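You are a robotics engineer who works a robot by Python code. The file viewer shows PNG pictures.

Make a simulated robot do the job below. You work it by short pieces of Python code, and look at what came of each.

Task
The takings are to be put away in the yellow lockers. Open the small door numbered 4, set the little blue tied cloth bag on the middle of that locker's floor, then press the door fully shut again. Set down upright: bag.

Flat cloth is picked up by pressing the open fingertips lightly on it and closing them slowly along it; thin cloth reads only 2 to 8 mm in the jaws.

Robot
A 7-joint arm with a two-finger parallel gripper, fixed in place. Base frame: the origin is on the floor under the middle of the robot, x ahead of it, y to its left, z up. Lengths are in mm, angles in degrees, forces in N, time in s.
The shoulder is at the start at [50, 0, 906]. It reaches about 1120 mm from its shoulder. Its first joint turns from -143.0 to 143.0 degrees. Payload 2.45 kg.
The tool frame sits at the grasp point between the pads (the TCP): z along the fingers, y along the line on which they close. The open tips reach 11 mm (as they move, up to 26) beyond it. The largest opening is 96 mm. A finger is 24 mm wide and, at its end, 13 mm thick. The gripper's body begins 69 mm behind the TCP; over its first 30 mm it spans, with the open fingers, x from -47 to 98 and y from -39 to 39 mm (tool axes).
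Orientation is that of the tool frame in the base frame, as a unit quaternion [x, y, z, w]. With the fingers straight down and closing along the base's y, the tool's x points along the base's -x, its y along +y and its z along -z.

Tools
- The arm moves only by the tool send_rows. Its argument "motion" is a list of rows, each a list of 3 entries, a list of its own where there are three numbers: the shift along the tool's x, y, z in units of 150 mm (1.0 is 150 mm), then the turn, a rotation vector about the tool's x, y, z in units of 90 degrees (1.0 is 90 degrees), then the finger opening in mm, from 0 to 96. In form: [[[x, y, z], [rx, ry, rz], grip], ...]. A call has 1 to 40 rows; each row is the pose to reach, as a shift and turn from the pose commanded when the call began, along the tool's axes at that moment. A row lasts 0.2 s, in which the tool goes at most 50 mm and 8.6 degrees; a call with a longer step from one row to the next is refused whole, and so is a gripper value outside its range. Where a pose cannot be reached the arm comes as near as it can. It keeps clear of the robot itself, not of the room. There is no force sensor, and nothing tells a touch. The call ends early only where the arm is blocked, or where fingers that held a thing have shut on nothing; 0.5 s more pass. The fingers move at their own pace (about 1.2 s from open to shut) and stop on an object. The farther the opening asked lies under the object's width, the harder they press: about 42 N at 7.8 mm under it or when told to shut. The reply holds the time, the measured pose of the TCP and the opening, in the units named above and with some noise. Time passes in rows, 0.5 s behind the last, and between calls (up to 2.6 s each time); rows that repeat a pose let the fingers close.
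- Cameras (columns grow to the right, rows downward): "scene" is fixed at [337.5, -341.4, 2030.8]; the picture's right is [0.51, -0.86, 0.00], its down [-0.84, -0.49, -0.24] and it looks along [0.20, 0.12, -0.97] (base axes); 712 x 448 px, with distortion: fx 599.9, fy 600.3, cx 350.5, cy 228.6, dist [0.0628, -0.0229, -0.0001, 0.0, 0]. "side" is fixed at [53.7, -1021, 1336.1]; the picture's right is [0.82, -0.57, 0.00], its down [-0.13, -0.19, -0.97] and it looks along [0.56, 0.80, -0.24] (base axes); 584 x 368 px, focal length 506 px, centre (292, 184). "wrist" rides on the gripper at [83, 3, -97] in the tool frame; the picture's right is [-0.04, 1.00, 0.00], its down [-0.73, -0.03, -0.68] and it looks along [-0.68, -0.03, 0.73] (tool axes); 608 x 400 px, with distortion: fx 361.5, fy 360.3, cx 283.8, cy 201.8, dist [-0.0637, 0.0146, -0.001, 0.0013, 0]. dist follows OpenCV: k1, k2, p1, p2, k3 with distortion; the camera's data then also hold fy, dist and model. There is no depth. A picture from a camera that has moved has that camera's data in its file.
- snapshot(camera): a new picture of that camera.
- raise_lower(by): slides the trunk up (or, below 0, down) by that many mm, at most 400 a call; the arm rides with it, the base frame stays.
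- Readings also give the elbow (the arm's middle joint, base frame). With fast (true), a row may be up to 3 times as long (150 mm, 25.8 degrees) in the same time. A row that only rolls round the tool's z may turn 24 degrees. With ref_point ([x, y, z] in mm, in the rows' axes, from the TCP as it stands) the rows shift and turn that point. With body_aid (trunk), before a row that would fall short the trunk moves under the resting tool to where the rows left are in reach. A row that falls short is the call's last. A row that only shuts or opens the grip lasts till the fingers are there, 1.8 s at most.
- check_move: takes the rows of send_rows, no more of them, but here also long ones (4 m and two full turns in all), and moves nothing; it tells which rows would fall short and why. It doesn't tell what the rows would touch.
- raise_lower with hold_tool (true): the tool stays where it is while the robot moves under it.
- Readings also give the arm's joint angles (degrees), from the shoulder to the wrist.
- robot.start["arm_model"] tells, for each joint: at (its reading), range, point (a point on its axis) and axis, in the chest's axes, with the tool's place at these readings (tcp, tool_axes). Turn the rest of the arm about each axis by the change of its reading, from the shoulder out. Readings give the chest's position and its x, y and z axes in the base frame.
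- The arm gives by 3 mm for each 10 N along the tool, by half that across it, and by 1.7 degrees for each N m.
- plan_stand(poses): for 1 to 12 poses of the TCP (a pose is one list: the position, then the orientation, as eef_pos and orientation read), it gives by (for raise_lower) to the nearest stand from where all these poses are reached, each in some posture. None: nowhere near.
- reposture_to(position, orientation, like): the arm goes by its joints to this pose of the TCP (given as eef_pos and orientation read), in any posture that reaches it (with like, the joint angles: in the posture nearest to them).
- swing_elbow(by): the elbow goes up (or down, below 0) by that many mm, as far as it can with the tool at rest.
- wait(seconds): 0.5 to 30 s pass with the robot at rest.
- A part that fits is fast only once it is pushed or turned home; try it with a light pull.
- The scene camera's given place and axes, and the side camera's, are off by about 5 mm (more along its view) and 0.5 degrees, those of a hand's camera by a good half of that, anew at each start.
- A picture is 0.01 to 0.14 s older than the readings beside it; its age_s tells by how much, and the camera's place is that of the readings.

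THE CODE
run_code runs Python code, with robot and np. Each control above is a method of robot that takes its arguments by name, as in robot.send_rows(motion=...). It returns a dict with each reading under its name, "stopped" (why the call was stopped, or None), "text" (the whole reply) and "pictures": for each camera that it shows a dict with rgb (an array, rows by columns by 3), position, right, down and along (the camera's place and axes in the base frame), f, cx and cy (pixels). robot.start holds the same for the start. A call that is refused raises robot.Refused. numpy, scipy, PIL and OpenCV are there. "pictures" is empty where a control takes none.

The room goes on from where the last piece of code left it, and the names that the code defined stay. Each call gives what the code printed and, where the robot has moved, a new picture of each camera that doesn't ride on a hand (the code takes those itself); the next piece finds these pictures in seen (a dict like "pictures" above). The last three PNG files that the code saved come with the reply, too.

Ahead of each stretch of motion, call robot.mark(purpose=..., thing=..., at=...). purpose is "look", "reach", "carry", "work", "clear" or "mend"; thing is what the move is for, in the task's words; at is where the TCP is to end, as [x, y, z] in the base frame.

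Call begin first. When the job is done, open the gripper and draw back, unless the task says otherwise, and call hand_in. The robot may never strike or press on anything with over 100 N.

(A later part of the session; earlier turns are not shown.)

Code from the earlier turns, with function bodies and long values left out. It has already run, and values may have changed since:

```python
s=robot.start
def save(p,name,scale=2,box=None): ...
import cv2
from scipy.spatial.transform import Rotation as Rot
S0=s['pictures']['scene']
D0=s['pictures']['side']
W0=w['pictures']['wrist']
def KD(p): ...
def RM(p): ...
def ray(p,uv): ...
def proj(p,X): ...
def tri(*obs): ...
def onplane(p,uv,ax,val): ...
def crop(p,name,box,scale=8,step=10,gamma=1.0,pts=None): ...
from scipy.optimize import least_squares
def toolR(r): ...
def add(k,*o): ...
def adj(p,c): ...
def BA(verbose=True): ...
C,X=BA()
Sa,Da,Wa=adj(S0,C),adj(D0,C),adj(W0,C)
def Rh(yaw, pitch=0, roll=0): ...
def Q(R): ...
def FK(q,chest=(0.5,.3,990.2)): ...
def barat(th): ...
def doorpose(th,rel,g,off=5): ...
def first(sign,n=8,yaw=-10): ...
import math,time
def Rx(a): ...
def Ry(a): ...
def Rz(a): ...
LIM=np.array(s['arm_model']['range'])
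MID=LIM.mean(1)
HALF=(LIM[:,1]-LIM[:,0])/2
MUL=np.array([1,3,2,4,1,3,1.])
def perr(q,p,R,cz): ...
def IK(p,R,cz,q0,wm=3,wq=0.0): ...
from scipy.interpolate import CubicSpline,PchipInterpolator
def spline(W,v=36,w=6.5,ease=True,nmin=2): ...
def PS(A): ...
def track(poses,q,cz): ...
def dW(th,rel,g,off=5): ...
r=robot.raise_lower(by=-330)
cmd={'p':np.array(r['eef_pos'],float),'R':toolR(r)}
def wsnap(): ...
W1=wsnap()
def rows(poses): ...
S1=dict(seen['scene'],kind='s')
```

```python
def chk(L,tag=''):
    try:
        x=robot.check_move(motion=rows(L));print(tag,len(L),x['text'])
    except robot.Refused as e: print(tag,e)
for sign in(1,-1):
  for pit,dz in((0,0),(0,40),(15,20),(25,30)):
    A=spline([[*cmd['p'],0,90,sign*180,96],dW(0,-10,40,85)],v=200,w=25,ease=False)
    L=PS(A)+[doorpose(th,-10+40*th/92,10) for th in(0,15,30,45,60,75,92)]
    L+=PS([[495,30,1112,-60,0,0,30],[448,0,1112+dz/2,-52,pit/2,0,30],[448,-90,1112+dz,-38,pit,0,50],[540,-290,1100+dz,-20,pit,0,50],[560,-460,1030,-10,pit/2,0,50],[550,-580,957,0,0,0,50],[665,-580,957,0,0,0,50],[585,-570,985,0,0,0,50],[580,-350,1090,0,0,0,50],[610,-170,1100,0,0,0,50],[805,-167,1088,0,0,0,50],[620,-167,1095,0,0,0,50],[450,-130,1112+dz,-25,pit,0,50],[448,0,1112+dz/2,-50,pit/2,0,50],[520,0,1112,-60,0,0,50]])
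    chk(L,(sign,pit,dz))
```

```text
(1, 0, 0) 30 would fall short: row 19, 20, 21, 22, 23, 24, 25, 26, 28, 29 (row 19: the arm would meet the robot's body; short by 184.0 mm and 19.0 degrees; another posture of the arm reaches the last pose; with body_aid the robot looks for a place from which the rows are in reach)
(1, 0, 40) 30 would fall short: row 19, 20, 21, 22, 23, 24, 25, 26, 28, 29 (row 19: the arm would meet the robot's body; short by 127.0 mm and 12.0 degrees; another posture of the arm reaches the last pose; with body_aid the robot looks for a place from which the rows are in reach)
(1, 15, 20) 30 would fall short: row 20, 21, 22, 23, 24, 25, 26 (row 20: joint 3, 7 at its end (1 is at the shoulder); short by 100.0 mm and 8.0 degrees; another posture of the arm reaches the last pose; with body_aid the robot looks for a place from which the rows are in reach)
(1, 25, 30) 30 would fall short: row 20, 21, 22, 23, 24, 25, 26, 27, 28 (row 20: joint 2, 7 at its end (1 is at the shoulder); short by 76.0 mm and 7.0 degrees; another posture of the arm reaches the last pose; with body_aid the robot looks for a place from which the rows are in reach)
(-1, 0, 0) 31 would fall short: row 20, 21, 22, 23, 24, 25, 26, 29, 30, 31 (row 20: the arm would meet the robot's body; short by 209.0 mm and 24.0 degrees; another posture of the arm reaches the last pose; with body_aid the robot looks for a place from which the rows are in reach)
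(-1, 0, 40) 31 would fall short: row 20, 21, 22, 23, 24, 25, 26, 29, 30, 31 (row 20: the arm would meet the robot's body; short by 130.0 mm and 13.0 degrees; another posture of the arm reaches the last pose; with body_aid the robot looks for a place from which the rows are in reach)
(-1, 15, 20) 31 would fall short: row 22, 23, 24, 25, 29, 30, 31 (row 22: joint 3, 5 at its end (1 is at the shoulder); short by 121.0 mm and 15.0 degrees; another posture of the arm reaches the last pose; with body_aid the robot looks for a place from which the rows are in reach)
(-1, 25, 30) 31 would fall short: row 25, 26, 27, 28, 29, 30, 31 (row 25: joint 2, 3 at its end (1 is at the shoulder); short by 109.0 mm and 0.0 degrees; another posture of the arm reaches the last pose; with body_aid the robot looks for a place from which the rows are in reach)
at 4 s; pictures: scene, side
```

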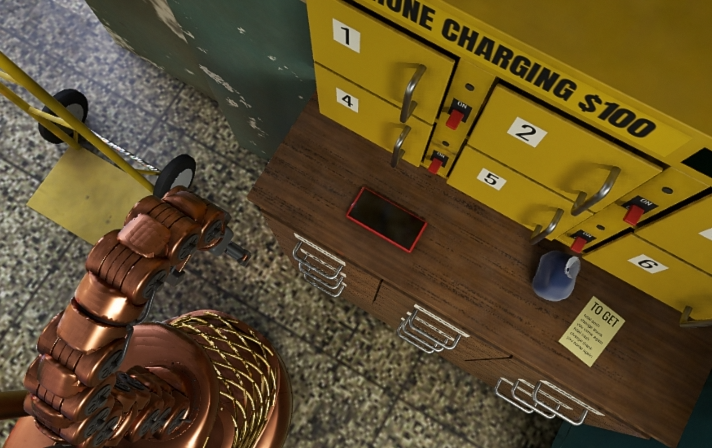

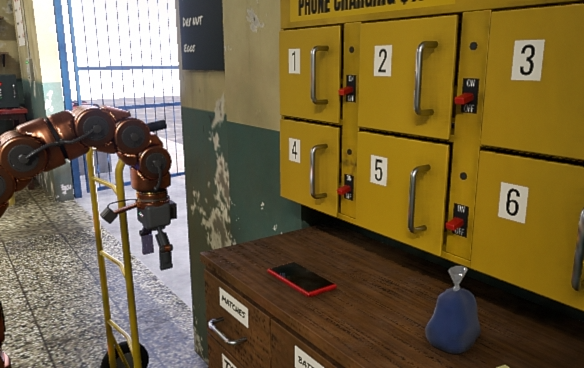

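```python
def JAC(q,cz):
    p=np.array([50.3,.3,cz+.1]);R=Rz(-q[0]);L=69.7;ax=[(0,p.copy(),np.array([0,0,-1.]))]
    for j,f,c,n in((1,Ry,1,3),(2,Rx,0,2),(3,Ry,1,4)):
        M=f(q[j])
        for i in range(n): ax.append((j,p,R[:,c]));R=R@M;p=p+R[:,2]*L
    ax.append((4,p,R[:,2]));R=R@Rz(q[4]);p=p+R[:,2]*61.8;M=Ry(q[5])
    for l in(L,L,211.6): ax.append((5,p,R[:,1]));R=R@M;p=p+R[:,2]*l
    ax.append((6,p,R[:,2]));R=R@Rz(q[6])
    idx=[a[0] for a in ax];Pp=np.array([a[1] for a in ax]);Ax=np.array([a[2] for a in ax])
    cols=np.c_[np.cross(Ax,p-Pp),300*Ax]*np.pi/180;J=np.zeros((7,6));np.add.at(J,idx,cols)
    return p,R,J.T
def track(poses,q,cz,wt=np.ones(7)):
    out=[];q=np.array(q,float)
    for p,R,g in poses:
        for it in range(6):
            a,B,J=JAC(q,cz);e=np.r_[p-a,150*np.cross(B.T,R.T).sum(0)]
            if np.linalg.norm(e)<.5:break
            J=J/wt;q=np.clip(q+J.T@np.linalg.solve(J@J.T+.05*np.eye(6),e)/wt,LIM[:,0],LIM[:,1])
        out.append(np.r_[q,np.linalg.norm(e)])
    return np.array(out)
def dens(L,n=6):
    out=[];p0,R0=cmd['p'],cmd['R']
    for p,R,g in L:
        rv=Rot.from_matrix(R0.T@R).as_rotvec()
        for t in np.arange(1,n+1)/n: out.append((p0+(np.array(p)-p0)*t,R0@Rot.from_rotvec(rv*t).as_matrix(),g))
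        p0,R0=np.array(p),R
    return out
np.set_printoptions(suppress=True,linewidth=170)
for sign in(1,-1):
  for pit,dz in((0,0),(15,20)):
    A=spline([[*cmd['p'],0,90,sign*180,96],dW(0,-10,40,85)],v=200,w=25,ease=False)
    L=PS(A)+[doorpose(th,-10+40*th/92,10) for th in(0,15,30,45,60,75,92)]
    L+=PS([[495,30,1112,-60,0,0,30],[448,0,1112+dz/2,-52,pit/2,0,30],[448,-90,1112+dz,-38,pit,0,50],[540,-290,1100+dz,-20,pit,0,50],[560,-460,1030,-10,pit/2,0,50],[550,-580,957,0,0,0,50]])
    o=[track(dens(L),r['joint angles'],661,wt)[5::6] for wt in(np.ones(7),MUL**.5)]
    print(sign,pit);print(np.c_[np.arange(1,len(L)+1),o[0],o[1]].round().astype(int)[7:])
```

```text
1 0
[[   8   22   -3   12   26  -71   -3 -132    0   22   -3   11   26  -71   -3 -131    0]
 [   9   13    1   13   22  -75   -1 -131    0   13    1   13   22  -76   -1 -129    0]
 [  10   28   -1   -4   26  -47   -5 -126    0   28   -1   -4   26  -46   -4 -128    0]
 [  11   27   -4  -13   27  -35   -3 -120    0   27   -4  -13   27  -33   -3 -122    0]
 [  12   20   -6  -20   27  -28    1 -114    0   20   -6  -20   27  -26    1 -116    0]
 [  13   12   -5  -25   26  -24    7 -109    0   13   -6  -26   26  -21    7 -111    0]
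 [  14    9   -4  -28   23  -21   14 -107    0   10   -4  -29   23  -19   14 -109    0]
 [  15   11   -2  -30   17  -22   23 -105    0   13   -2  -31   17  -19   23 -106    0]
 [  16    5   -3  -31   18  -19   25 -107    0    6   -3  -32   17  -17   25 -108    0]
 [  17   -6   -6  -32   24  -15   18 -111    0   -5   -7  -33   24  -13   18 -112    0]
 [  18   -1  -10  -25   30  -20    6 -118    0   -1  -10  -26   30  -18    6 -120    0]
 [  19   33   -3    8   27  -54   -4 -142    0   33   -3    8   27  -54   -4 -143    0]
 [  20    4  -18   36   22 -140   15 -172  489   15  -22   36   25 -159   19 -172  578]
 [  21   53   16   12   12 -104  -23  -97    0   21   18   31    2 -122  -27  -81    0]]
1 15
[[   8   22   -3   12   26  -71   -3 -132    0   22   -3   11   26  -71   -3 -131    0]
 [   9   13    1   13   22  -75   -1 -131    0   13    1   13   22  -76   -1 -129    0]
 [  10   28   -1   -4   26  -47   -5 -126    0   28   -1   -4   26  -46   -4 -128    0]
 [  11   27   -4  -13   27  -35   -3 -120    0   27   -4  -13   27  -33   -3 -122    0]
 [  12   20   -6  -20   27  -28    1 -114    0   20   -6  -20   27  -26    1 -116    0]
 [  13   12   -5  -25   26  -24    7 -109    0   13   -6  -26   26  -21    7 -111    0]
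 [  14    9   -4  -28   23  -21   14 -107    0   10   -4  -29   23  -19   14 -109    0]
 [  15   11   -2  -30   17  -22   23 -105    0   13   -2  -31   17  -19   23 -106    0]
 [  16    5   -3  -31   18  -19   25 -107    0    6   -3  -32   17  -17   25 -108    0]
 [  17   -3   -6  -26   21  -17   21 -116    0   -2   -6  -27   21  -14   21 -118    0]
 [  18    1   -8  -12   25  -26   15 -132    0    3   -8  -13   24  -22   15 -135    0]
 [  19    9   -3   17   21  -47   11 -168    0   12   -3   16   21  -40   10 -172    0]
 [  20  -52  -24   36   14 -140   21 -172  160  -50  -24   36   14 -138   20 -172  176]
 [  21  -67  -24   36   14 -144   21 -172  224  -65  -24   36   12 -138   20 -172  209]]
-1 0
[[  8  25  -4   7  26  44   5 101   0  26  -4   6  26  47   5  99   0]
 [  9  14  -4  18  26  45  -1 100   0  14  -4  18  26  48  -1  97   0]
 [ 10   8   1  16  22  46   0 102   0   8   1  16  22  50   0  98   0]
 [ 11   8  -2  13  25  50  -5 104   0   6  -2  15  25  52  -6 100   0]
 [ 12   5  -4   8  27  61  -9 106   0   2  -4  10  27  60 -11 102   0]
 [ 13  -4  -5   2  28  76 -14 103   0  -8  -5   5  28  72 -16 101   0]
 [ 14 -17  -4  -1  28  87 -20 100   0 -20  -4   1  28  83 -22 100   0]
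 [ 15 -27  -2  -3  26  94 -26  98   0 -29  -2  -1  26  91 -27  98   0]
 [ 16 -33   2  -4  22  98 -32  95   0 -34   2  -3  22  96 -32  95   0]
 [ 17 -39   2  -6  22 103 -33  95   0 -41   2  -5  22 101 -34  95   0]
 [ 18 -42  -3  -7  27 104 -30  97   0 -44  -3  -6  27 101 -31  98   0]
 [ 19 -26  -9  -3  31  91 -20  98   0 -28  -9   0  31  87 -22  97   0]
 [ 20  21  -4  19  27  42  -3 101   0  20  -4  20  27  45  -4  96   0]
 [ 21  22   3  29  17  32  10  91   0  24   4  28  18  37  10  89   0]
 [ 22  21  18  31   2  58  28  99   0  25  17  29   4  57  26  95   0]]
-1 15
[[  8  25  -4   7  26  44   5 101   0  26  -4   6  26  47   5  99   0]
 [  9  14  -4  18  26  45  -1 100   0  14  -4  18  26  48  -1  97   0]
 [ 10   8   1  16  22  46   0 102   0   8   1  16  22  50   0  98   0]
 [ 11   8  -2  13  25  50  -5 104   0   6  -2  15  25  52  -6 100   0]
 [ 12   5  -4   8  27  61  -9 106   0   2  -4  10  27  60 -11 102   0]
 [ 13  -4  -5   2  28  76 -14 103   0  -8  -5   5  28  72 -16 101   0]
 [ 14 -17  -4  -1  28  87 -20 100   0 -20  -4   1  28  83 -22 100   0]
 [ 15 -27  -2  -3  26  94 -26  98   0 -29  -2  -1  26  91 -27  98   0]
 [ 16 -33   2  -4  22  98 -32  95   0 -34   2  -3  22  96 -32  95   0]
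 [ 17 -39   2  -6  22 103 -33  95   0 -41   2  -5  22 101 -34  95   0]
 [ 18 -44  -3  -4  24 106 -32  89   0 -45  -3  -3  24 104 -32  89   0]
 [ 19 -37  -8   5  25  99 -27  74   0 -37  -8   5  25  98 -27  74   0]
 [ 20 -20  -8  28  19  85 -18  29   0 -20  -8  28  19  85 -18  29   0]
 [ 21 -34 -15  36  10  85 -15 -24 107 -33 -14  36  10  90 -14 -26 104]
 [ 22 -66 -24  28   5  82 -19 -58  54 -65 -24  28   4  87 -19 -61  24]]
at 4 s; pictures: none, as the robot has not moved
```

```python
for sign in(1,-1):
 for y0 in(-10,0):
  for var in(0,1):
    A=spline([[*cmd['p'],0,90,sign*180,96],dW(0,y0,40,70)],v=200,w=25,ease=False)
    L=PS(A)+[doorpose(th,y0+(27-y0)*th/92,10) for th in(0,15,30,45,60,75,92)]
    mid=[[[455,0,1112,-68,0,0,30],[455,-100,1112,-66,0,0,50],[490,-290,1090,-55,0,0,50],[540,-470,1020,-32,0,0,50]],
         [[455,0,1112,-68,0,0,30],[455,-100,1100,-70,-5,0,50],[490,-290,1050,-60,-8,0,50],[540,-470,990,-35,-5,0,50]]][var]
    L+=PS([[505,32,1112,-65,0,0,30]]+mid+[[560,-580,957,0,0,0,50],[665,-580,957,0,0,0,50],[590,-570,985,0,0,0,50],[590,-350,1090,0,0,0,50],[620,-170,1100,0,0,0,50],[805,-167,1088,0,0,0,50],[620,-180,1095,0,0,0,50],[510,-190,1112,-30,0,0,50],[455,-110,1112,-55,0,0,50],[455,0,1112,-65,0,0,50],[520,10,1112,-65,0,0,50]])
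    chk(L,(sign,y0,var,len(A)))
    if y0==-10 and var==0:
        print(np.c_[np.arange(1,len(L)+1),track(dens(L),r['joint angles'],661)[5::6]].round().astype(int)[7:])
```

```text
(1, -10, 0, 8) 31 every row is in reach
[[   8   20   -2   11   26  -70   -3 -133    0]
 [   9   12    1   13   22  -74   -1 -133    0]
 [  10   28   -1   -4   26  -46   -5 -126    0]
 [  11   27   -4  -14   27  -34   -3 -120    0]
 [  12   20   -5  -21   27  -27    2 -113    0]
 [  13   13   -5  -26   26  -23    8 -109    0]
 [  14   10   -4  -29   22  -21   16 -107    0]
 [  15   13   -1  -30   16  -22   25 -106    0]
 [  16   10   -1  -31   15  -20   28 -107    0]
 [  17    6   -4  -32   18  -18   26 -108    0]
 [  18    9   -5  -30   23  -20   19 -108    0]
 [  19   35   -5  -24   28  -26    2 -107    0]
 [  20   67    2  -16   25  -38  -15 -114    0]
 [  21   89   16  -14   11  -70  -23  -96    0]
 [  22   77   22  -11    3  -89  -19  -77    0]
 [  23   89   17  -15    8  -72  -22  -88    0]
 [  24   78    2  -18   21  -54  -25  -92    0]
 [  25   57   -4  -24   25  -45  -22  -86    0]
 [  26   59    7  -24   12  -61  -10  -72    0]
 [  27   59   -4  -25   25  -43  -23  -86    0]
 [  28   43  -10  -30   29  -57  -13  -66    0]
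 [  29   35  -15  -36   24 -111  -15   12  122]
 [  30   48  -19  -36   16 -124  -23   35  112]
 [  31   64  -18  -36   12 -124  -24   42   40]]
(1, -10, 1, 8) 31 would fall short: row 20, 21, 22, 23, 24, 25 (row 20: joint 5 at its end (1 is at the shoulder); short by 80.0 mm and 12.0 degrees; another posture of the arm reaches the last pose; with body_aid the robot looks for a place from which the rows are in reach)
(1, 0, 0, 9) 32 would fall short: row 10 (row 10: joint 3, 7 at its end (1 is at the shoulder); short by 22.0 mm and 1.0 degrees; another posture of the arm reaches the last pose; with body_aid the robot looks for a place from which the rows are in reach)
(1, 0, 1, 9) 32 would fall short: row 10, 21, 22, 23, 24, 25, 26 (row 10: joint 3, 7 at its end (1 is at the shoulder); short by 22.0 mm and 1.0 degrees; another posture of the arm reaches the last pose; with body_aid the robot looks for a place from which the rows are in reach)
(-1, -10, 0, 9) 32 every row is in reach
[[  8  24  -3   6  25  44   5 102   0]
 [  9  13  -3  18  25  45  -1 101   0]
 [ 10   8   1  16  22  46   0 102   0]
 [ 11   8  -2  13  25  50  -5 104   0]
 [ 12   5  -4   7  27  62 -10 106   0]
 [ 13  -5  -5   2  28  77 -15 103   0]
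 [ 14 -18  -4  -1  27  88 -21 100   0]
 [ 15 -27  -1  -3  25  95 -27  98   0]
 [ 16 -32   3  -4  21  99 -33  94   0]
 [ 17 -38   4  -6  20 102 -35  93   0]
 [ 18 -39   1  -6  23 104 -36  95   0]
 [ 19 -30  -2  -4  26  98 -31  98   0]
 [ 20   8  -4   4  29  71 -17 106   0]
 [ 21  24   1  28  24   9  -4 115   0]
 [ 22  21  19  30   2  60  27 100   0]
 [ 23  34  23  17   0  73  24 107   0]
 [ 24  25  19  26   3  60  26 102   0]
 [ 25  19   2  24  18  34  11  99   0]
 [ 26   7  -2  21  25  38   0 101   0]
 [ 27  -5   8  16  14  44   4 109   0]
 [ 28   7  -2  22  25  37   1 100   0]
 [ 29   9  -7   4  30  66  -9 109   0]
 [ 30 -22  -5  -8  28 103 -24  97   0]
 [ 31 -34   0 -11  23 112 -33  94   0]
 [ 32 -29   4  -9  20 108 -32  92   0]]
(-1, -10, 1, 9) 32 would fall short: row 22, 23, 24, 25, 26 (row 22: joint 3, 7 at its end (1 is at the shoulder); short by 87.0 mm and 36.0 degrees; another posture of the arm reaches the last pose; with body_aid the robot looks for a place from which the rows are in reach)
(-1, 0, 0, 9) 32 every row is in reach
(-1, 0, 1, 9) 32 would fall short: row 22, 23, 24, 25, 26 (row 22: joint 3, 7 at its end (1 is at the shoulder); short by 87.0 mm and 36.0 degrees; another posture of the arm reaches the last pose; with body_aid the robot looks for a place from which the rows are in reach)
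at 4 s; pictures: scene, side
```

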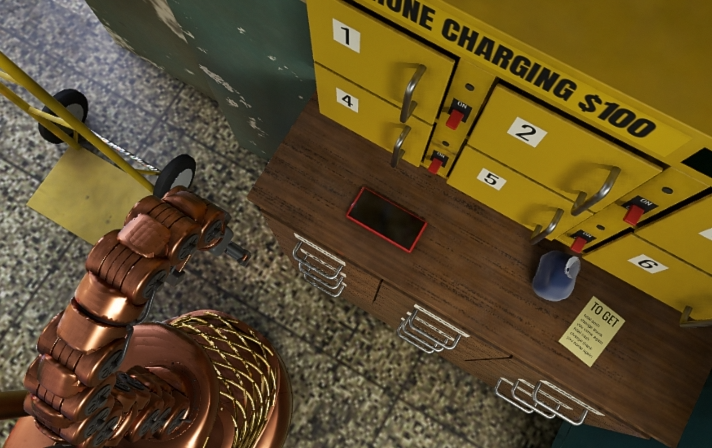

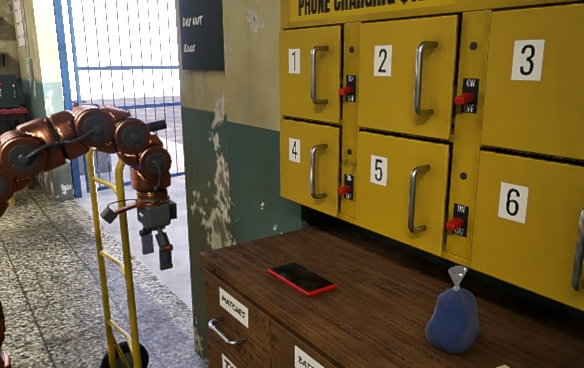

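```python
LOG=[]
def go(A,check=True,**kw):
    global r,cur
    A=np.array(A,float);L=PS(A);m=rows(L)
    if check:
        x=robot.check_move(motion=m)
        if 'every row' not in x['text']: print('NOT SENT',x['text']);return False
    r=robot.send_rows(motion=m,**kw);LOG.append((A,r))
    print(len(A),'rows;',r['text'].replace('\n',' | '))
    e=np.array(r['eef_pos'])-L[-1][0];a=np.degrees(Rot.from_matrix(toolR(r)@L[-1][1].T).as_rotvec())
    print('  err',e.round(1),a.round(1),'stopped',r['stopped'])
    if r['stopped'] is None: cmd['p'],cmd['R']=np.array(L[-1][0]),L[-1][1];cur=A[-1].copy();return True
    return False
A=spline([[*cmd['p'],0,90,-180,96],dW(0,-5,44,70)],v=40,w=7.5)
robot.mark(purpose='reach',thing='handle of the small door numbered 4',at=[655,-234,1112])
go(A)
W2=wsnap();W2a=adj(W2,C)
crop(W2,'a.png',(0,0,608,400),2,step=50,pts=proj(W2a,[[659.5,-234.4,z] for z in range(1061,1165,10)]+[X[k] for k in('d4 BL','d4 BR','h bot base','lab BR','lab BL')]))
```

```text
30 rows; time_s: 11.0 | eef_pos: [590.5, -226.4, 1112.4] | orientation: [0.708, -0.029, 0.705, 0.03] | finger_gap: 43.2 | joint angles: [15.8, -2.2, 18.0, 24.3, 45.9, 2.3, 98.3] | elbow: [111.0, -163.0, 1113.1] | joints allow a turn about the tool's z of: [100.0, -360.0] | trunk travel left (down, up): [-236.0, 404.0] | chest position: [0.2, 0.3, 661.6] | chest axes: [[1.0, 0.0, 0.0], [0.0, 1.0, 0.0], [0.0, 0.0, 1.0]]
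  err [0.7 1.9 0.4] [-0.1  0.2  0.2] stopped None
at 11 s; pictures: scene, side, a.png
```

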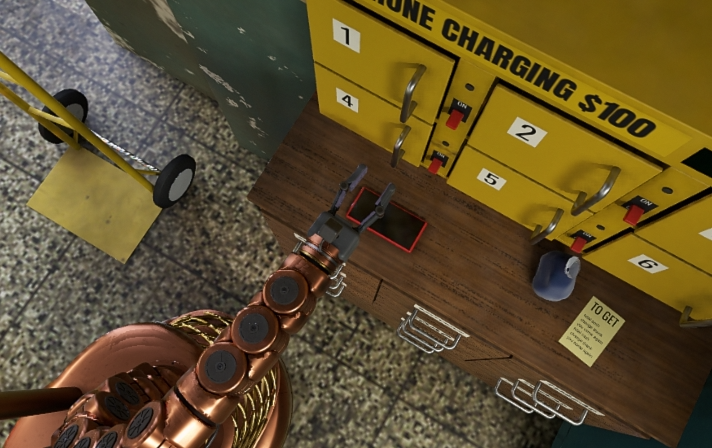

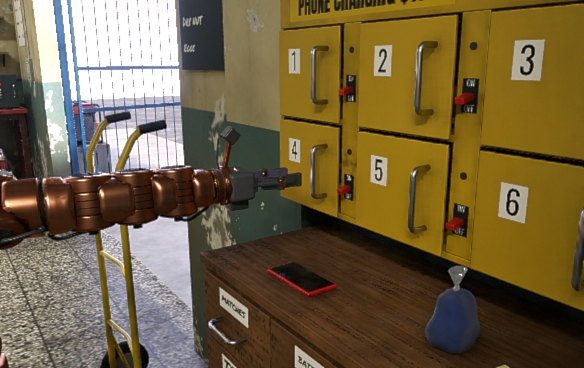

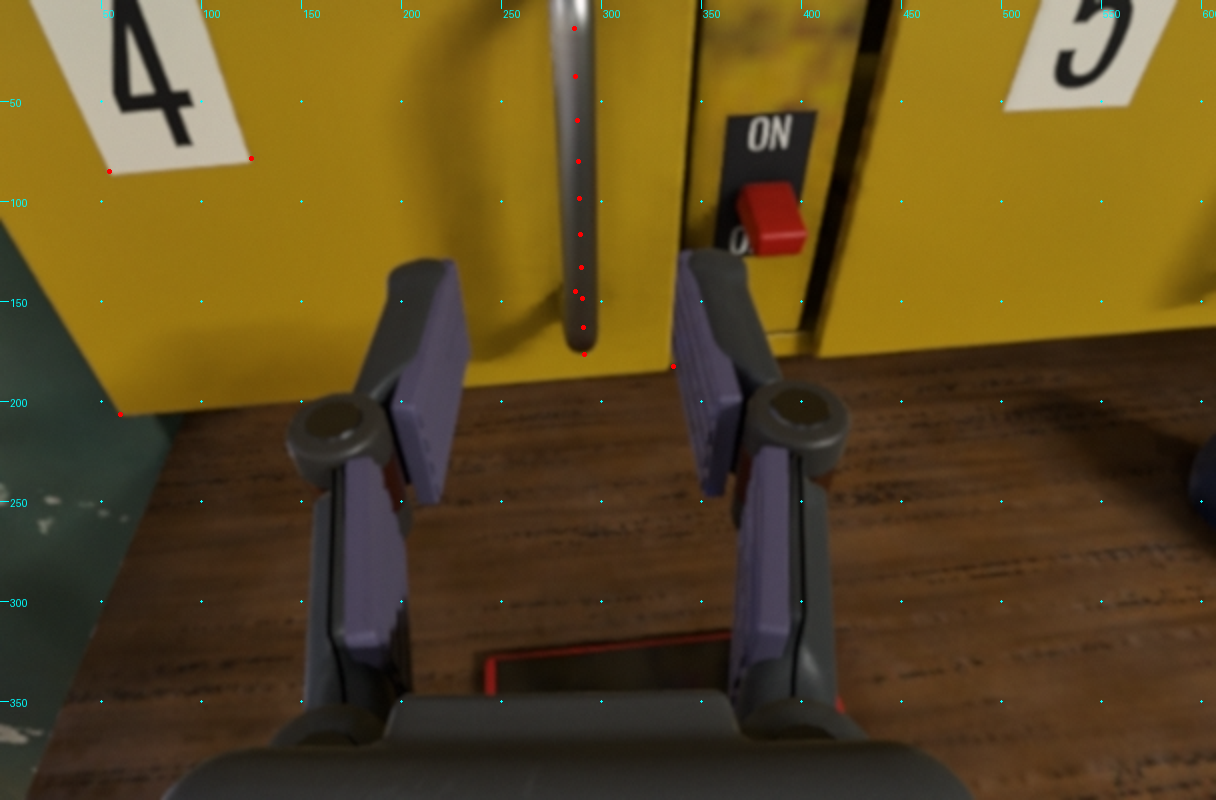

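```python
def subpix(p,uv,win=4):
    g=cv2.cvtColor(np.asarray(p['rgb']).astype(np.uint8),cv2.COLOR_RGB2GRAY).astype(np.float32)
    c=np.array([[uv]],np.float32);cv2.cornerSubPix(g,c,(win,win),(-1,-1),(3,40,.01));c=c[0,0]
    return tuple(c) if np.linalg.norm(c-uv)<2 else uv
for k,uv in {'lab BL':(54,87),'lab BR':(125,81),'d4 BL':(59.5,207.5),'5BL':(501,55),'5BR':(564,52),'ph BL':(247,329)}.items():
    u=subpix(W2,uv);print(k,u);add(k,(W2,u))
C,X=BA()
for k in('d4 BL','d4 BR','d4 TR','d4 TL','h top base','h bot base','dot','cn','ph BL'):print(k,X[k])
Sa,Da,Wa,W2a=adj(S0,C),adj(D0,C),adj(W0,C),adj(W2,C)
# vertical bar from the side and wrist rays
def vline(*obs):
    A=[];b=[]
    for p,uv in obs:
        o,v=ray(p,uv);n=np.array([-v[1],v[0]]);n/=np.linalg.norm(n);A.append(n);b.append(n@o[:2])
    return np.linalg.lstsq(np.array(A),np.array(b),rcond=None)[0]
print('bar',vline((Da,(311.5,172)),(W2a,(287.5,70))))
print('bag neck',tri((Sa,(567.4,269)),(Da,(456,285))))
crop(W2,'a.png',(320,0,470,200),5,gamma=.7)
```

```text
lab BL (np.float32(55.448814), np.float32(86.95073))
lab BR (np.float32(124.64669), np.float32(80.384026))
d4 BL (np.float32(59.904346), np.float32(206.99693))
5BL (np.float32(501.3828), np.float32(54.887444))
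5BR (np.float32(563.27496), np.float32(52.342815))
ph BL (np.float32(247.0), np.float32(329.0))
cost 21.053781354594115 238 [ -1.5   -1.78   6.53  -0.27   0.53  -0.11   2.97  -0.57  -6.     0.09   0.32  -0.39   2.32   0.7   -0.93   0.04  -0.11  -0.11 696.11   4.94]
d4 BL [ 696.8  -64.  1021. ]
d4 BR [ 696.1 -270.2 1022. ]
d4 TR [ 697.3 -268.8 1201.6]
d4 TL [ 697.1  -65.  1202.3]
h top base [ 694.5 -234.5 1163.1]
h bot base [ 693.5 -234.6 1060.4]
dot [ 702.8 -296.6 1159.2]
cn [514.4   1.6 900.2]
ph BL [ 644.8 -192.   910.3]
bar [ 659.64319531 -234.72779424]
bag neck (array([ 672.8, -582.2,  995.3]), [array([-0.2,  0. ]), array([ 0.2, -0. ])])
at 11 s; pictures: a.png
```

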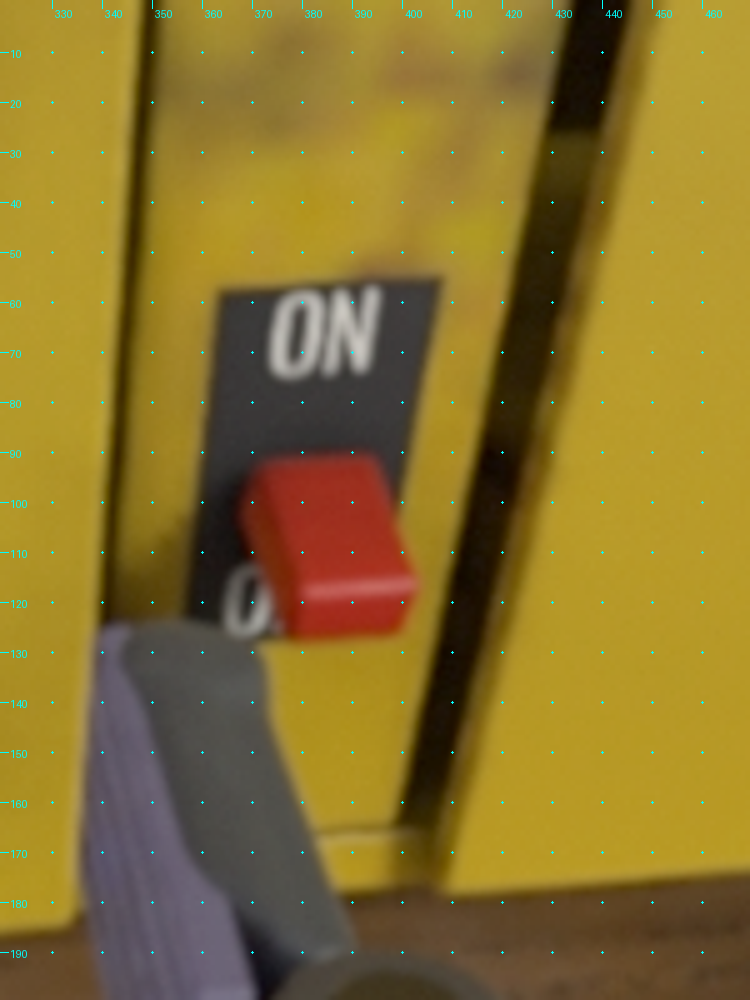

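```python
BAR=np.array([660.,-234.7]);HINGE=np.array([698.5,-66.])
A=spline([cur,dW(0,-5,44,4)],v=25)
A=np.vstack([A,dW(0,-5,4,4)])
robot.mark(purpose='reach',thing='handle of the small door numbered 4',at=[round(float(v)) for v in A[-1,:3]])
go(A)
W3=wsnap();crop(W3,'a.png',(0,0,608,400),2,step=50)
```

```text
7 rows; time_s: 14.0 | eef_pos: [656.9, -234.1, 1113.3] | orientation: [0.708, -0.031, 0.705, 0.031] | finger_gap: 9.5 | joint angles: [10.5, 1.1, 16.3, 21.2, 48.0, 2.8, 99.4] | elbow: [177.4, -165.2, 1110.5] | joints allow a turn about the tool's z of: [90.0, -360.0] | trunk travel left (down, up): [-236.0, 404.0] | chest position: [0.2, 0.1, 661.6] | chest axes: [[1.0, -0.0002, 0.0001], [0.0002, 1.0, 0.0003], [-0.0001, -0.0003, 1.0]]
  err [0.9 0.3 1.3] [ 0.   0.2 -0. ] stopped None
at 14 s; pictures: scene, side, a.png
```

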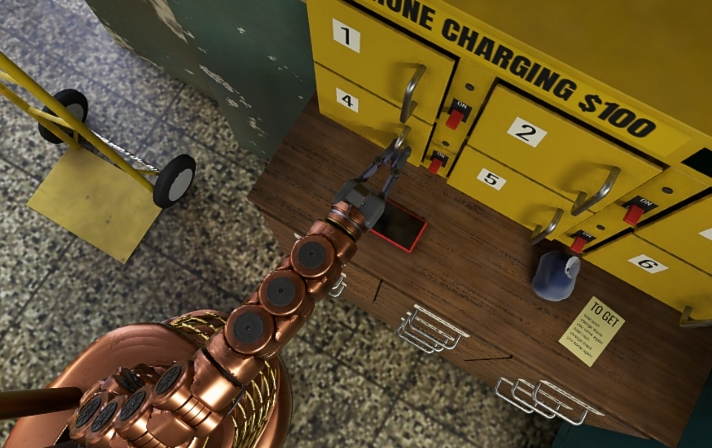

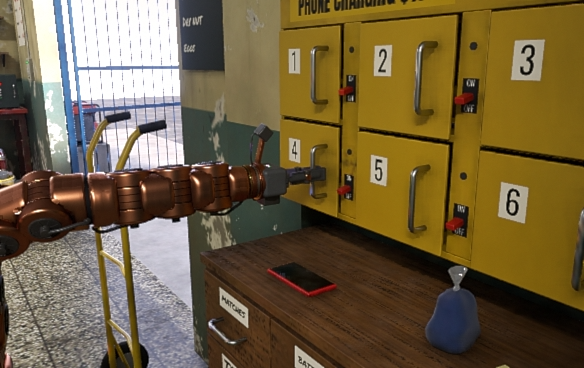

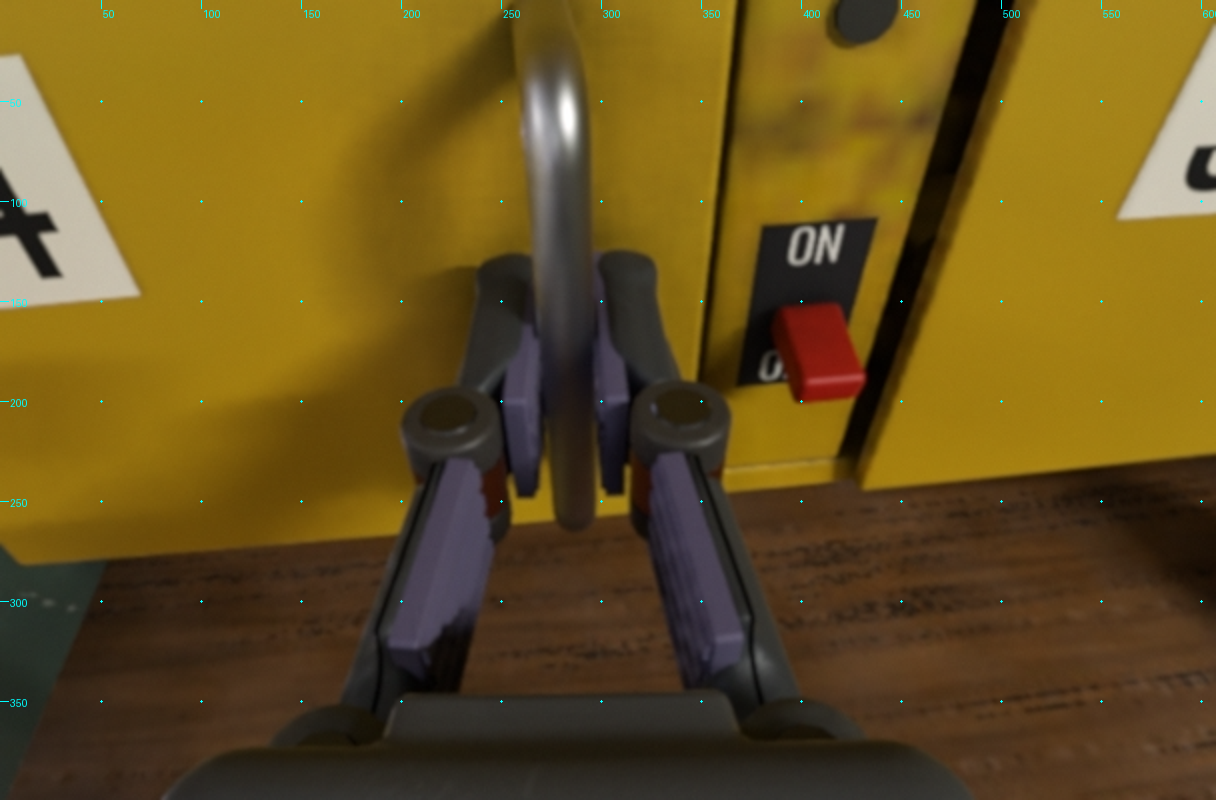

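```python
ths=[1,3,6,10,15,21,28,35,42,49,56,63,70,76,81,85,88,90]
A=np.array([dW(t,-5+32*t/90,4,4) for t in ths])
robot.mark(purpose='work',thing='small door numbered 4',at=[round(float(v)) for v in A[-1,:3]])
go(A)
W4=wsnap();crop(W4,'a.png',(0,0,608,400),2,step=50)
```

```text
18 rows; time_s: 17.9 | eef_pos: [521.9, -19.8, 1112.3] | orientation: [0.601, -0.373, 0.602, 0.37] | finger_gap: 9.5 | joint angles: [-33.1, 2.4, -3.8, 21.7, 98.3, -32.3, 94.5] | elbow: [189.1, 132.0, 1131.7] | joints allow a turn about the tool's z of: [80.0, -260.0] | trunk travel left (down, up): [-236.0, 404.0] | chest position: [-0.2, -0.4, 659.8] | chest axes: [[1.0, 0.0003, 0.0013], [-0.0003, 1.0, -0.0005], [-0.0013, 0.0005, 1.0]]
  err [-6.1  4.1  0.3] [ 0.2 -0.2 -0.4] stopped None
at 18 s; pictures: scene, side, a.png
```

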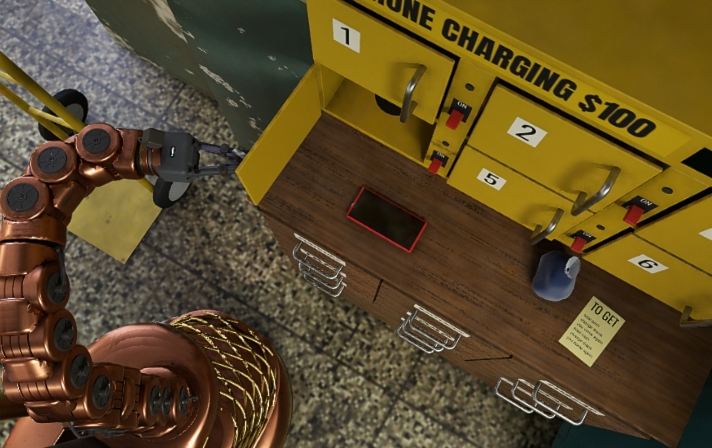

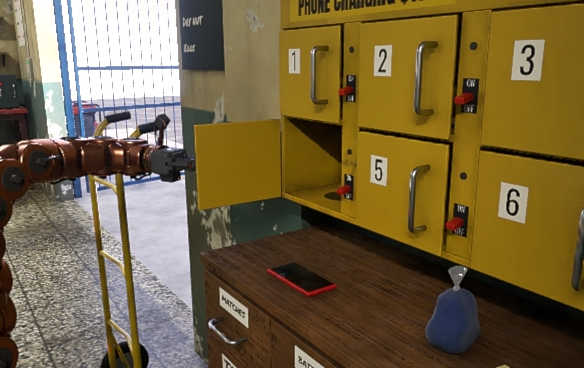

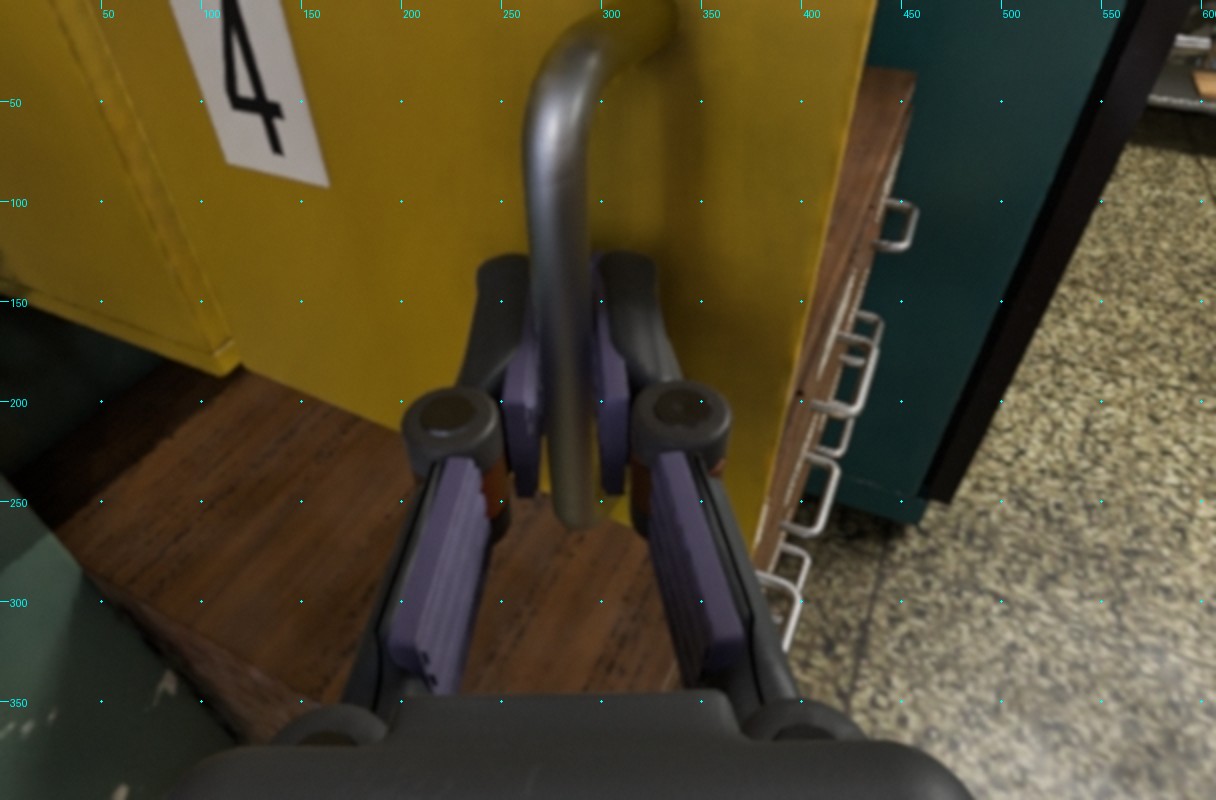

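```python
S4=dict(seen['scene'],kind='s');D4=dict(seen['side'],kind='d')
crop(S4,'a.png',(225,45,450,215),6,gamma=.6)
crop(D4,'b.png',(180,105,365,230),7,gamma=.6)
```

```text
at 18 s; pictures: a.png, b.png
```

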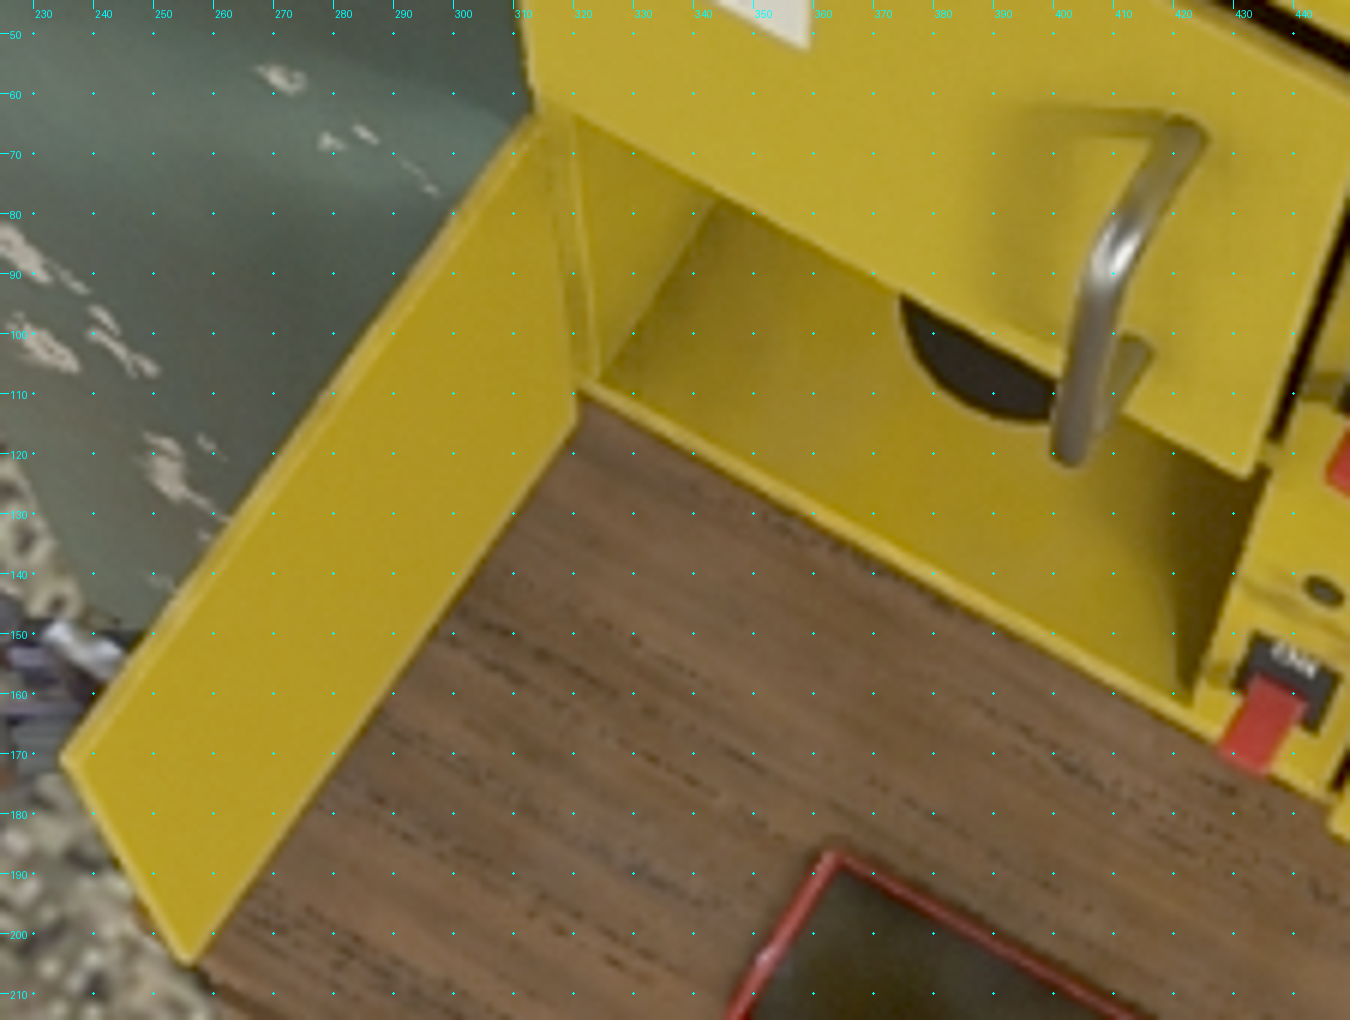

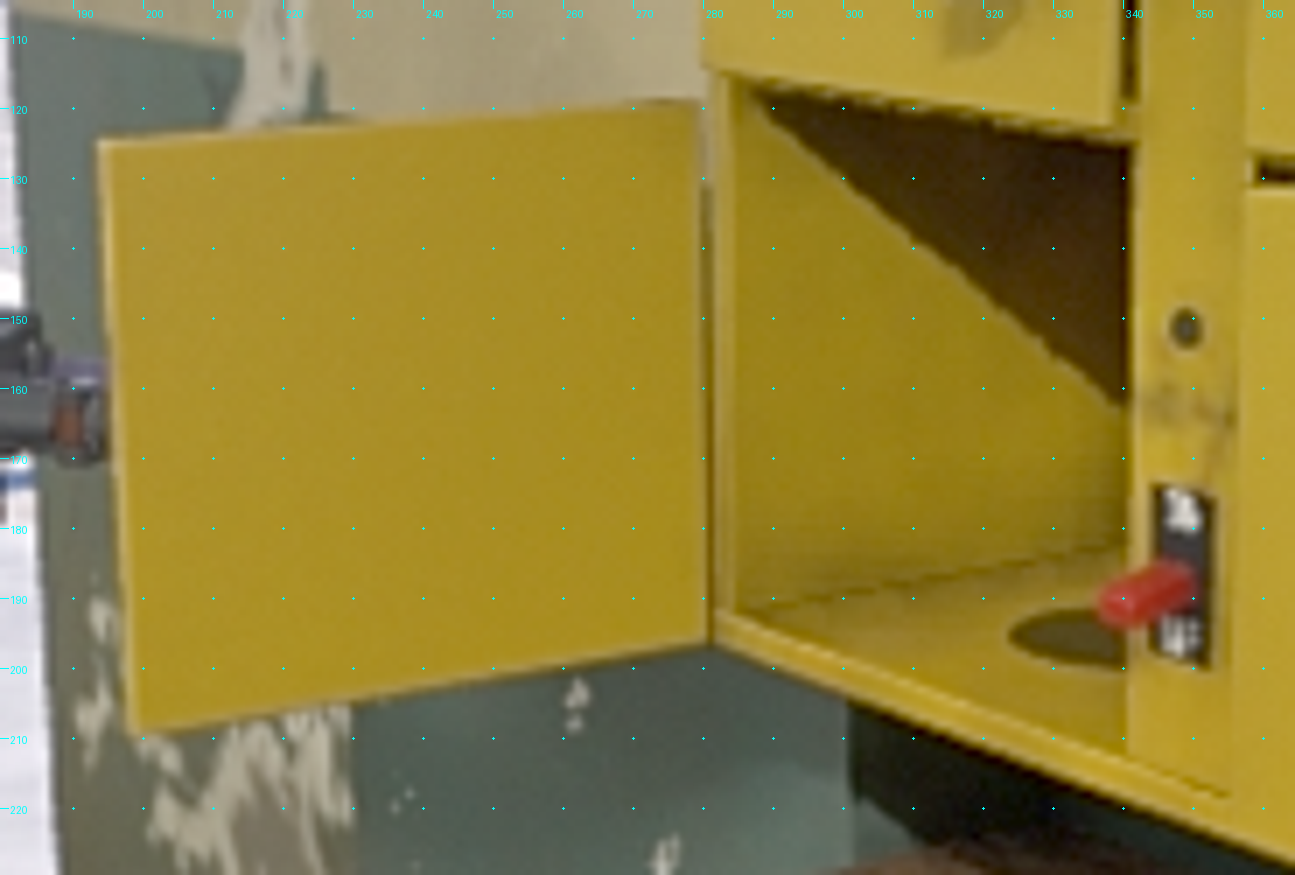

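```python
for k,(a,b) in {'door free top in':[(237,171.8),(195,125)],'door free bot in':[(256.7,205.3),(199,209.5)],'door hinge bot in':[(320.8,114.5),(280.5,196.3)],'floor FL':[(324.3,108),(284.5,192.3)],'floor FR':[(423.3,162.2),(340.5,212.2)],'open TR':[(436,122),(341.5,125)]}.items(): print(k,tri((Sa,a),(Da,b)))
for zf in(1029,1031,1033):
    pts=[onplane(Sa,u,2,zf) for u in[(374.3,95),(376,102),(381,109),(388,113.3),(396,115)]]+[onplane(Da,u,2,zf) for u in[(323.5,195.3),(330,198.8),(339,200),(330,192.2)]]
    pts=np.array(pts)[:,:2];o=least_squares(lambda x:np.linalg.norm(pts-x[:2],axis=1)-x[2],[800,-170,30]);print(zf,o.x.round(1),o.fun.round(1))
print('wall-floor line',onplane(Da,(338,182.3),2,1030),onplane(Sa,(344,78),2,1030))
print('ceiling edge',onplane(Da,(320,122),0,703),onplane(Da,(320,120.3),0,696))
```

```text
door free top in (array([ 492.2,  -59.1, 1202.6]), [array([ 0.1, -0.1]), array([-0.1,  0. ])])
door free bot in (array([ 491.3,  -60.5, 1022.2]), [array([-0.1,  0. ]), array([ 0.1, -0. ])])
door hinge bot in (array([ 695. ,  -69. , 1020.5]), [array([ 0.1, -0.1]), array([-0.1,  0. ])])
floor FL (array([ 705.9,  -70.1, 1028.8]), [array([ 0., -0.]), array([-0.,  0.])])
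floor FR (array([ 705.2, -273.7, 1030.1]), [array([-0.3,  0.2]), array([ 0.3, -0.1])])
open TR (array([ 704.5, -272.1, 1207.4]), [array([-0.1,  0. ]), array([ 0.1, -0. ])])
1029 [ 791.6 -170.1   37.7] [ 1.5  0.5 -0.4 -0.8 -0.8  0.  -0.1  1.2 -1.2]
1031 [ 790.1 -174.5   38.8] [ 3.8  1.7 -0.7 -2.9 -4.2  0.6  2.1  3.3 -3.7]
1033 [ 792.7 -180.5   43.6] [ 5.5  3.3 -0.  -3.9 -7.7  2.1  4.3  3.5 -7. ]
wall-floor line [ 869.   -71.9 1030. ] [ 773.7  -71.3 1030. ]
ceiling edge [ 703.  -206.2 1207.2] [ 696.  -215.  1211.9]
at 18 s; pictures: none, as the robot has not moved
```

```python
HINGE=np.array([693.8,-64.])
pm=np.array([522.5,-20,1112]);ax=Rh(-63)[:,2]
def routeA(yb=0,ypre=-582,mid=None):
    A0=[[*pm,-63,0,0,4],[*pm,-63,0,0,30]]
    mid=mid or [[485,-290,1095,-55,0,0,70],[540,-470,1025,-32,0,0,96]]
    W=[[*pm,-63,0,0,30],[*(pm-20*ax),-63,0,0,30],[*(pm-42*ax),-63,0,0,30],[465,12,1112,-64,0,0,30],[440,-40,1112,-65,0,0,30],[441,-110,1112,-65,0,0,30]]+mid+[[575,ypre,962,yb,0,0,96]]
    return A0,W
for yb in(0,4,8):
    A0,W=routeA(yb,-582-97*math.tan(math.radians(yb)))
    rest=[[668,-582,956,yb,0,0,50],[590,-570,985,0,0,0,50],[590,-350,1090,0,0,0,50],[620,-172,1095,0,0,0,50],[790,-172,1085,0,0,0,50],[620,-180,1095,0,0,0,50],[510,-190,1112,-30,0,0,50],[450,-110,1112,-55,0,0,50],[450,0,1112,-65,0,0,50],[520,10,1112,-65,0,0,50]]
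    chk(PS(W+rest),yb)
    print(track(dens(PS(W+rest)),r['joint angles'],661)[5::6].round().astype(int)[5:14])
```

```text
0 19 every row is in reach
[[-30  -4  -3  27  97 -31  98   0]
 [  7  -4   5  29  71 -18 105   0]
 [ 24   1  28  23  12  -4 113   0]
 [ 23  20  28   1  63  27 102   0]
 [ 36  24  16   0  74  24 108   0]
 [ 24  19  26   2  61  26 103   0]
 [ 17   2  25  18  29  11 102   0]
 [  7  -2  21  25  33   0 104   0]
 [ -7   7  18  15  37   4 109   0]]
4 19 every row is in reach
[[-30  -4  -3  27  97 -31  98   0]
 [  7  -4   5  29  71 -18 105   0]
 [ 24   1  28  23  12  -4 113   0]
 [ 35  21  22   1  71  28 103   0]
 [ 50  25   8  -2  79  24 112   0]
 [ 23  19  27   1  61  26 104   0]
 [ 12   1  28  17  17  10 108   0]
 [  7  -2  22  25  22   0 115   0]
 [-11   7  20  15  25   4 117   0]]
8 19 would fall short: row 10, 17, 18, 19 (row 10: the arm can't take that pose from this posture; short by 36.0 mm and 0.0 degrees; another posture of the arm reaches the last pose; with body_aid the robot looks for a place from which the rows are in reach)
[[-30  -4  -3  27  97 -31  98   0]
 [  7  -4   5  29  71 -18 105   0]
 [ 24   1  28  23  12  -4 113   0]
 [ 47  24  15   0  79  29 107   0]
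 [ 62  27   0  -4  81  24 116  29]
 [ 58  32   7 -15  77  26 146   0]
 [ 13  32  36 -17  92  28 172 119]
 [-21  37  36 -17 128  22 172 399]
 [-20  30  32 -17  45  26 166  25]]
at 18 s; pictures: scene, side
```

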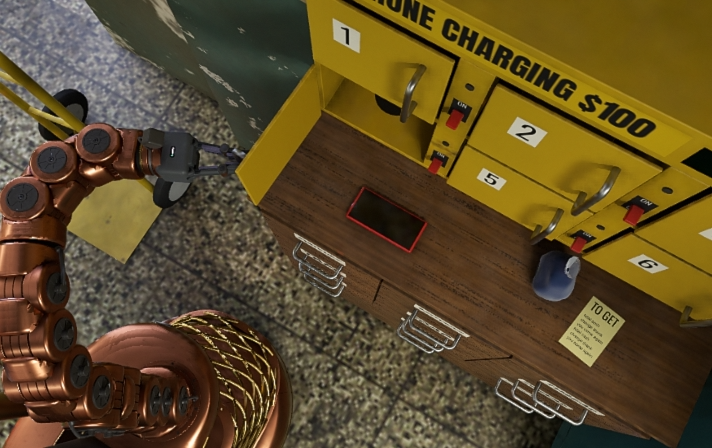

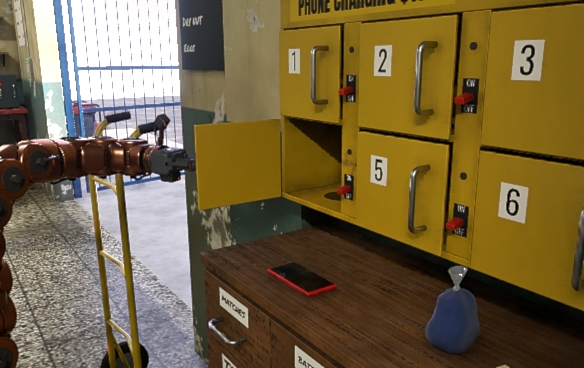

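```python
A0,W=routeA(0,-582)
A=np.vstack([A0,spline([W[0],W[2]],v=25)])
robot.mark(purpose='clear',thing='handle of the small door numbered 4',at=[round(float(v)) for v in A[-1,:3]])
go(A)
W5=wsnap();crop(W5,'a.png',(0,0,608,400),2,step=50)
```

```text
7 rows; time_s: 20.0 | eef_pos: [503.6, 20.5, 1112.0] | orientation: [0.604, -0.368, 0.602, 0.37] | finger_gap: 29.6 | joint angles: [-37.9, 2.7, -5.1, 21.4, 100.9, -33.8, 93.6] | elbow: [179.4, 149.9, 1132.2] | joints allow a turn about the tool's z of: [80.0, -260.0] | trunk travel left (down, up): [-236.0, 404.0] | chest position: [-0.4, 0.1, 660.7] | chest axes: [[1.0, 0.0, 0.0], [0.0, 1.0, -0.0002], [0.0, 0.0002, 1.0]]
  err [0.2 3.1 0. ] [-0.1  0.2  0.1] stopped None
at 20 s; pictures: scene, side, a.png
```

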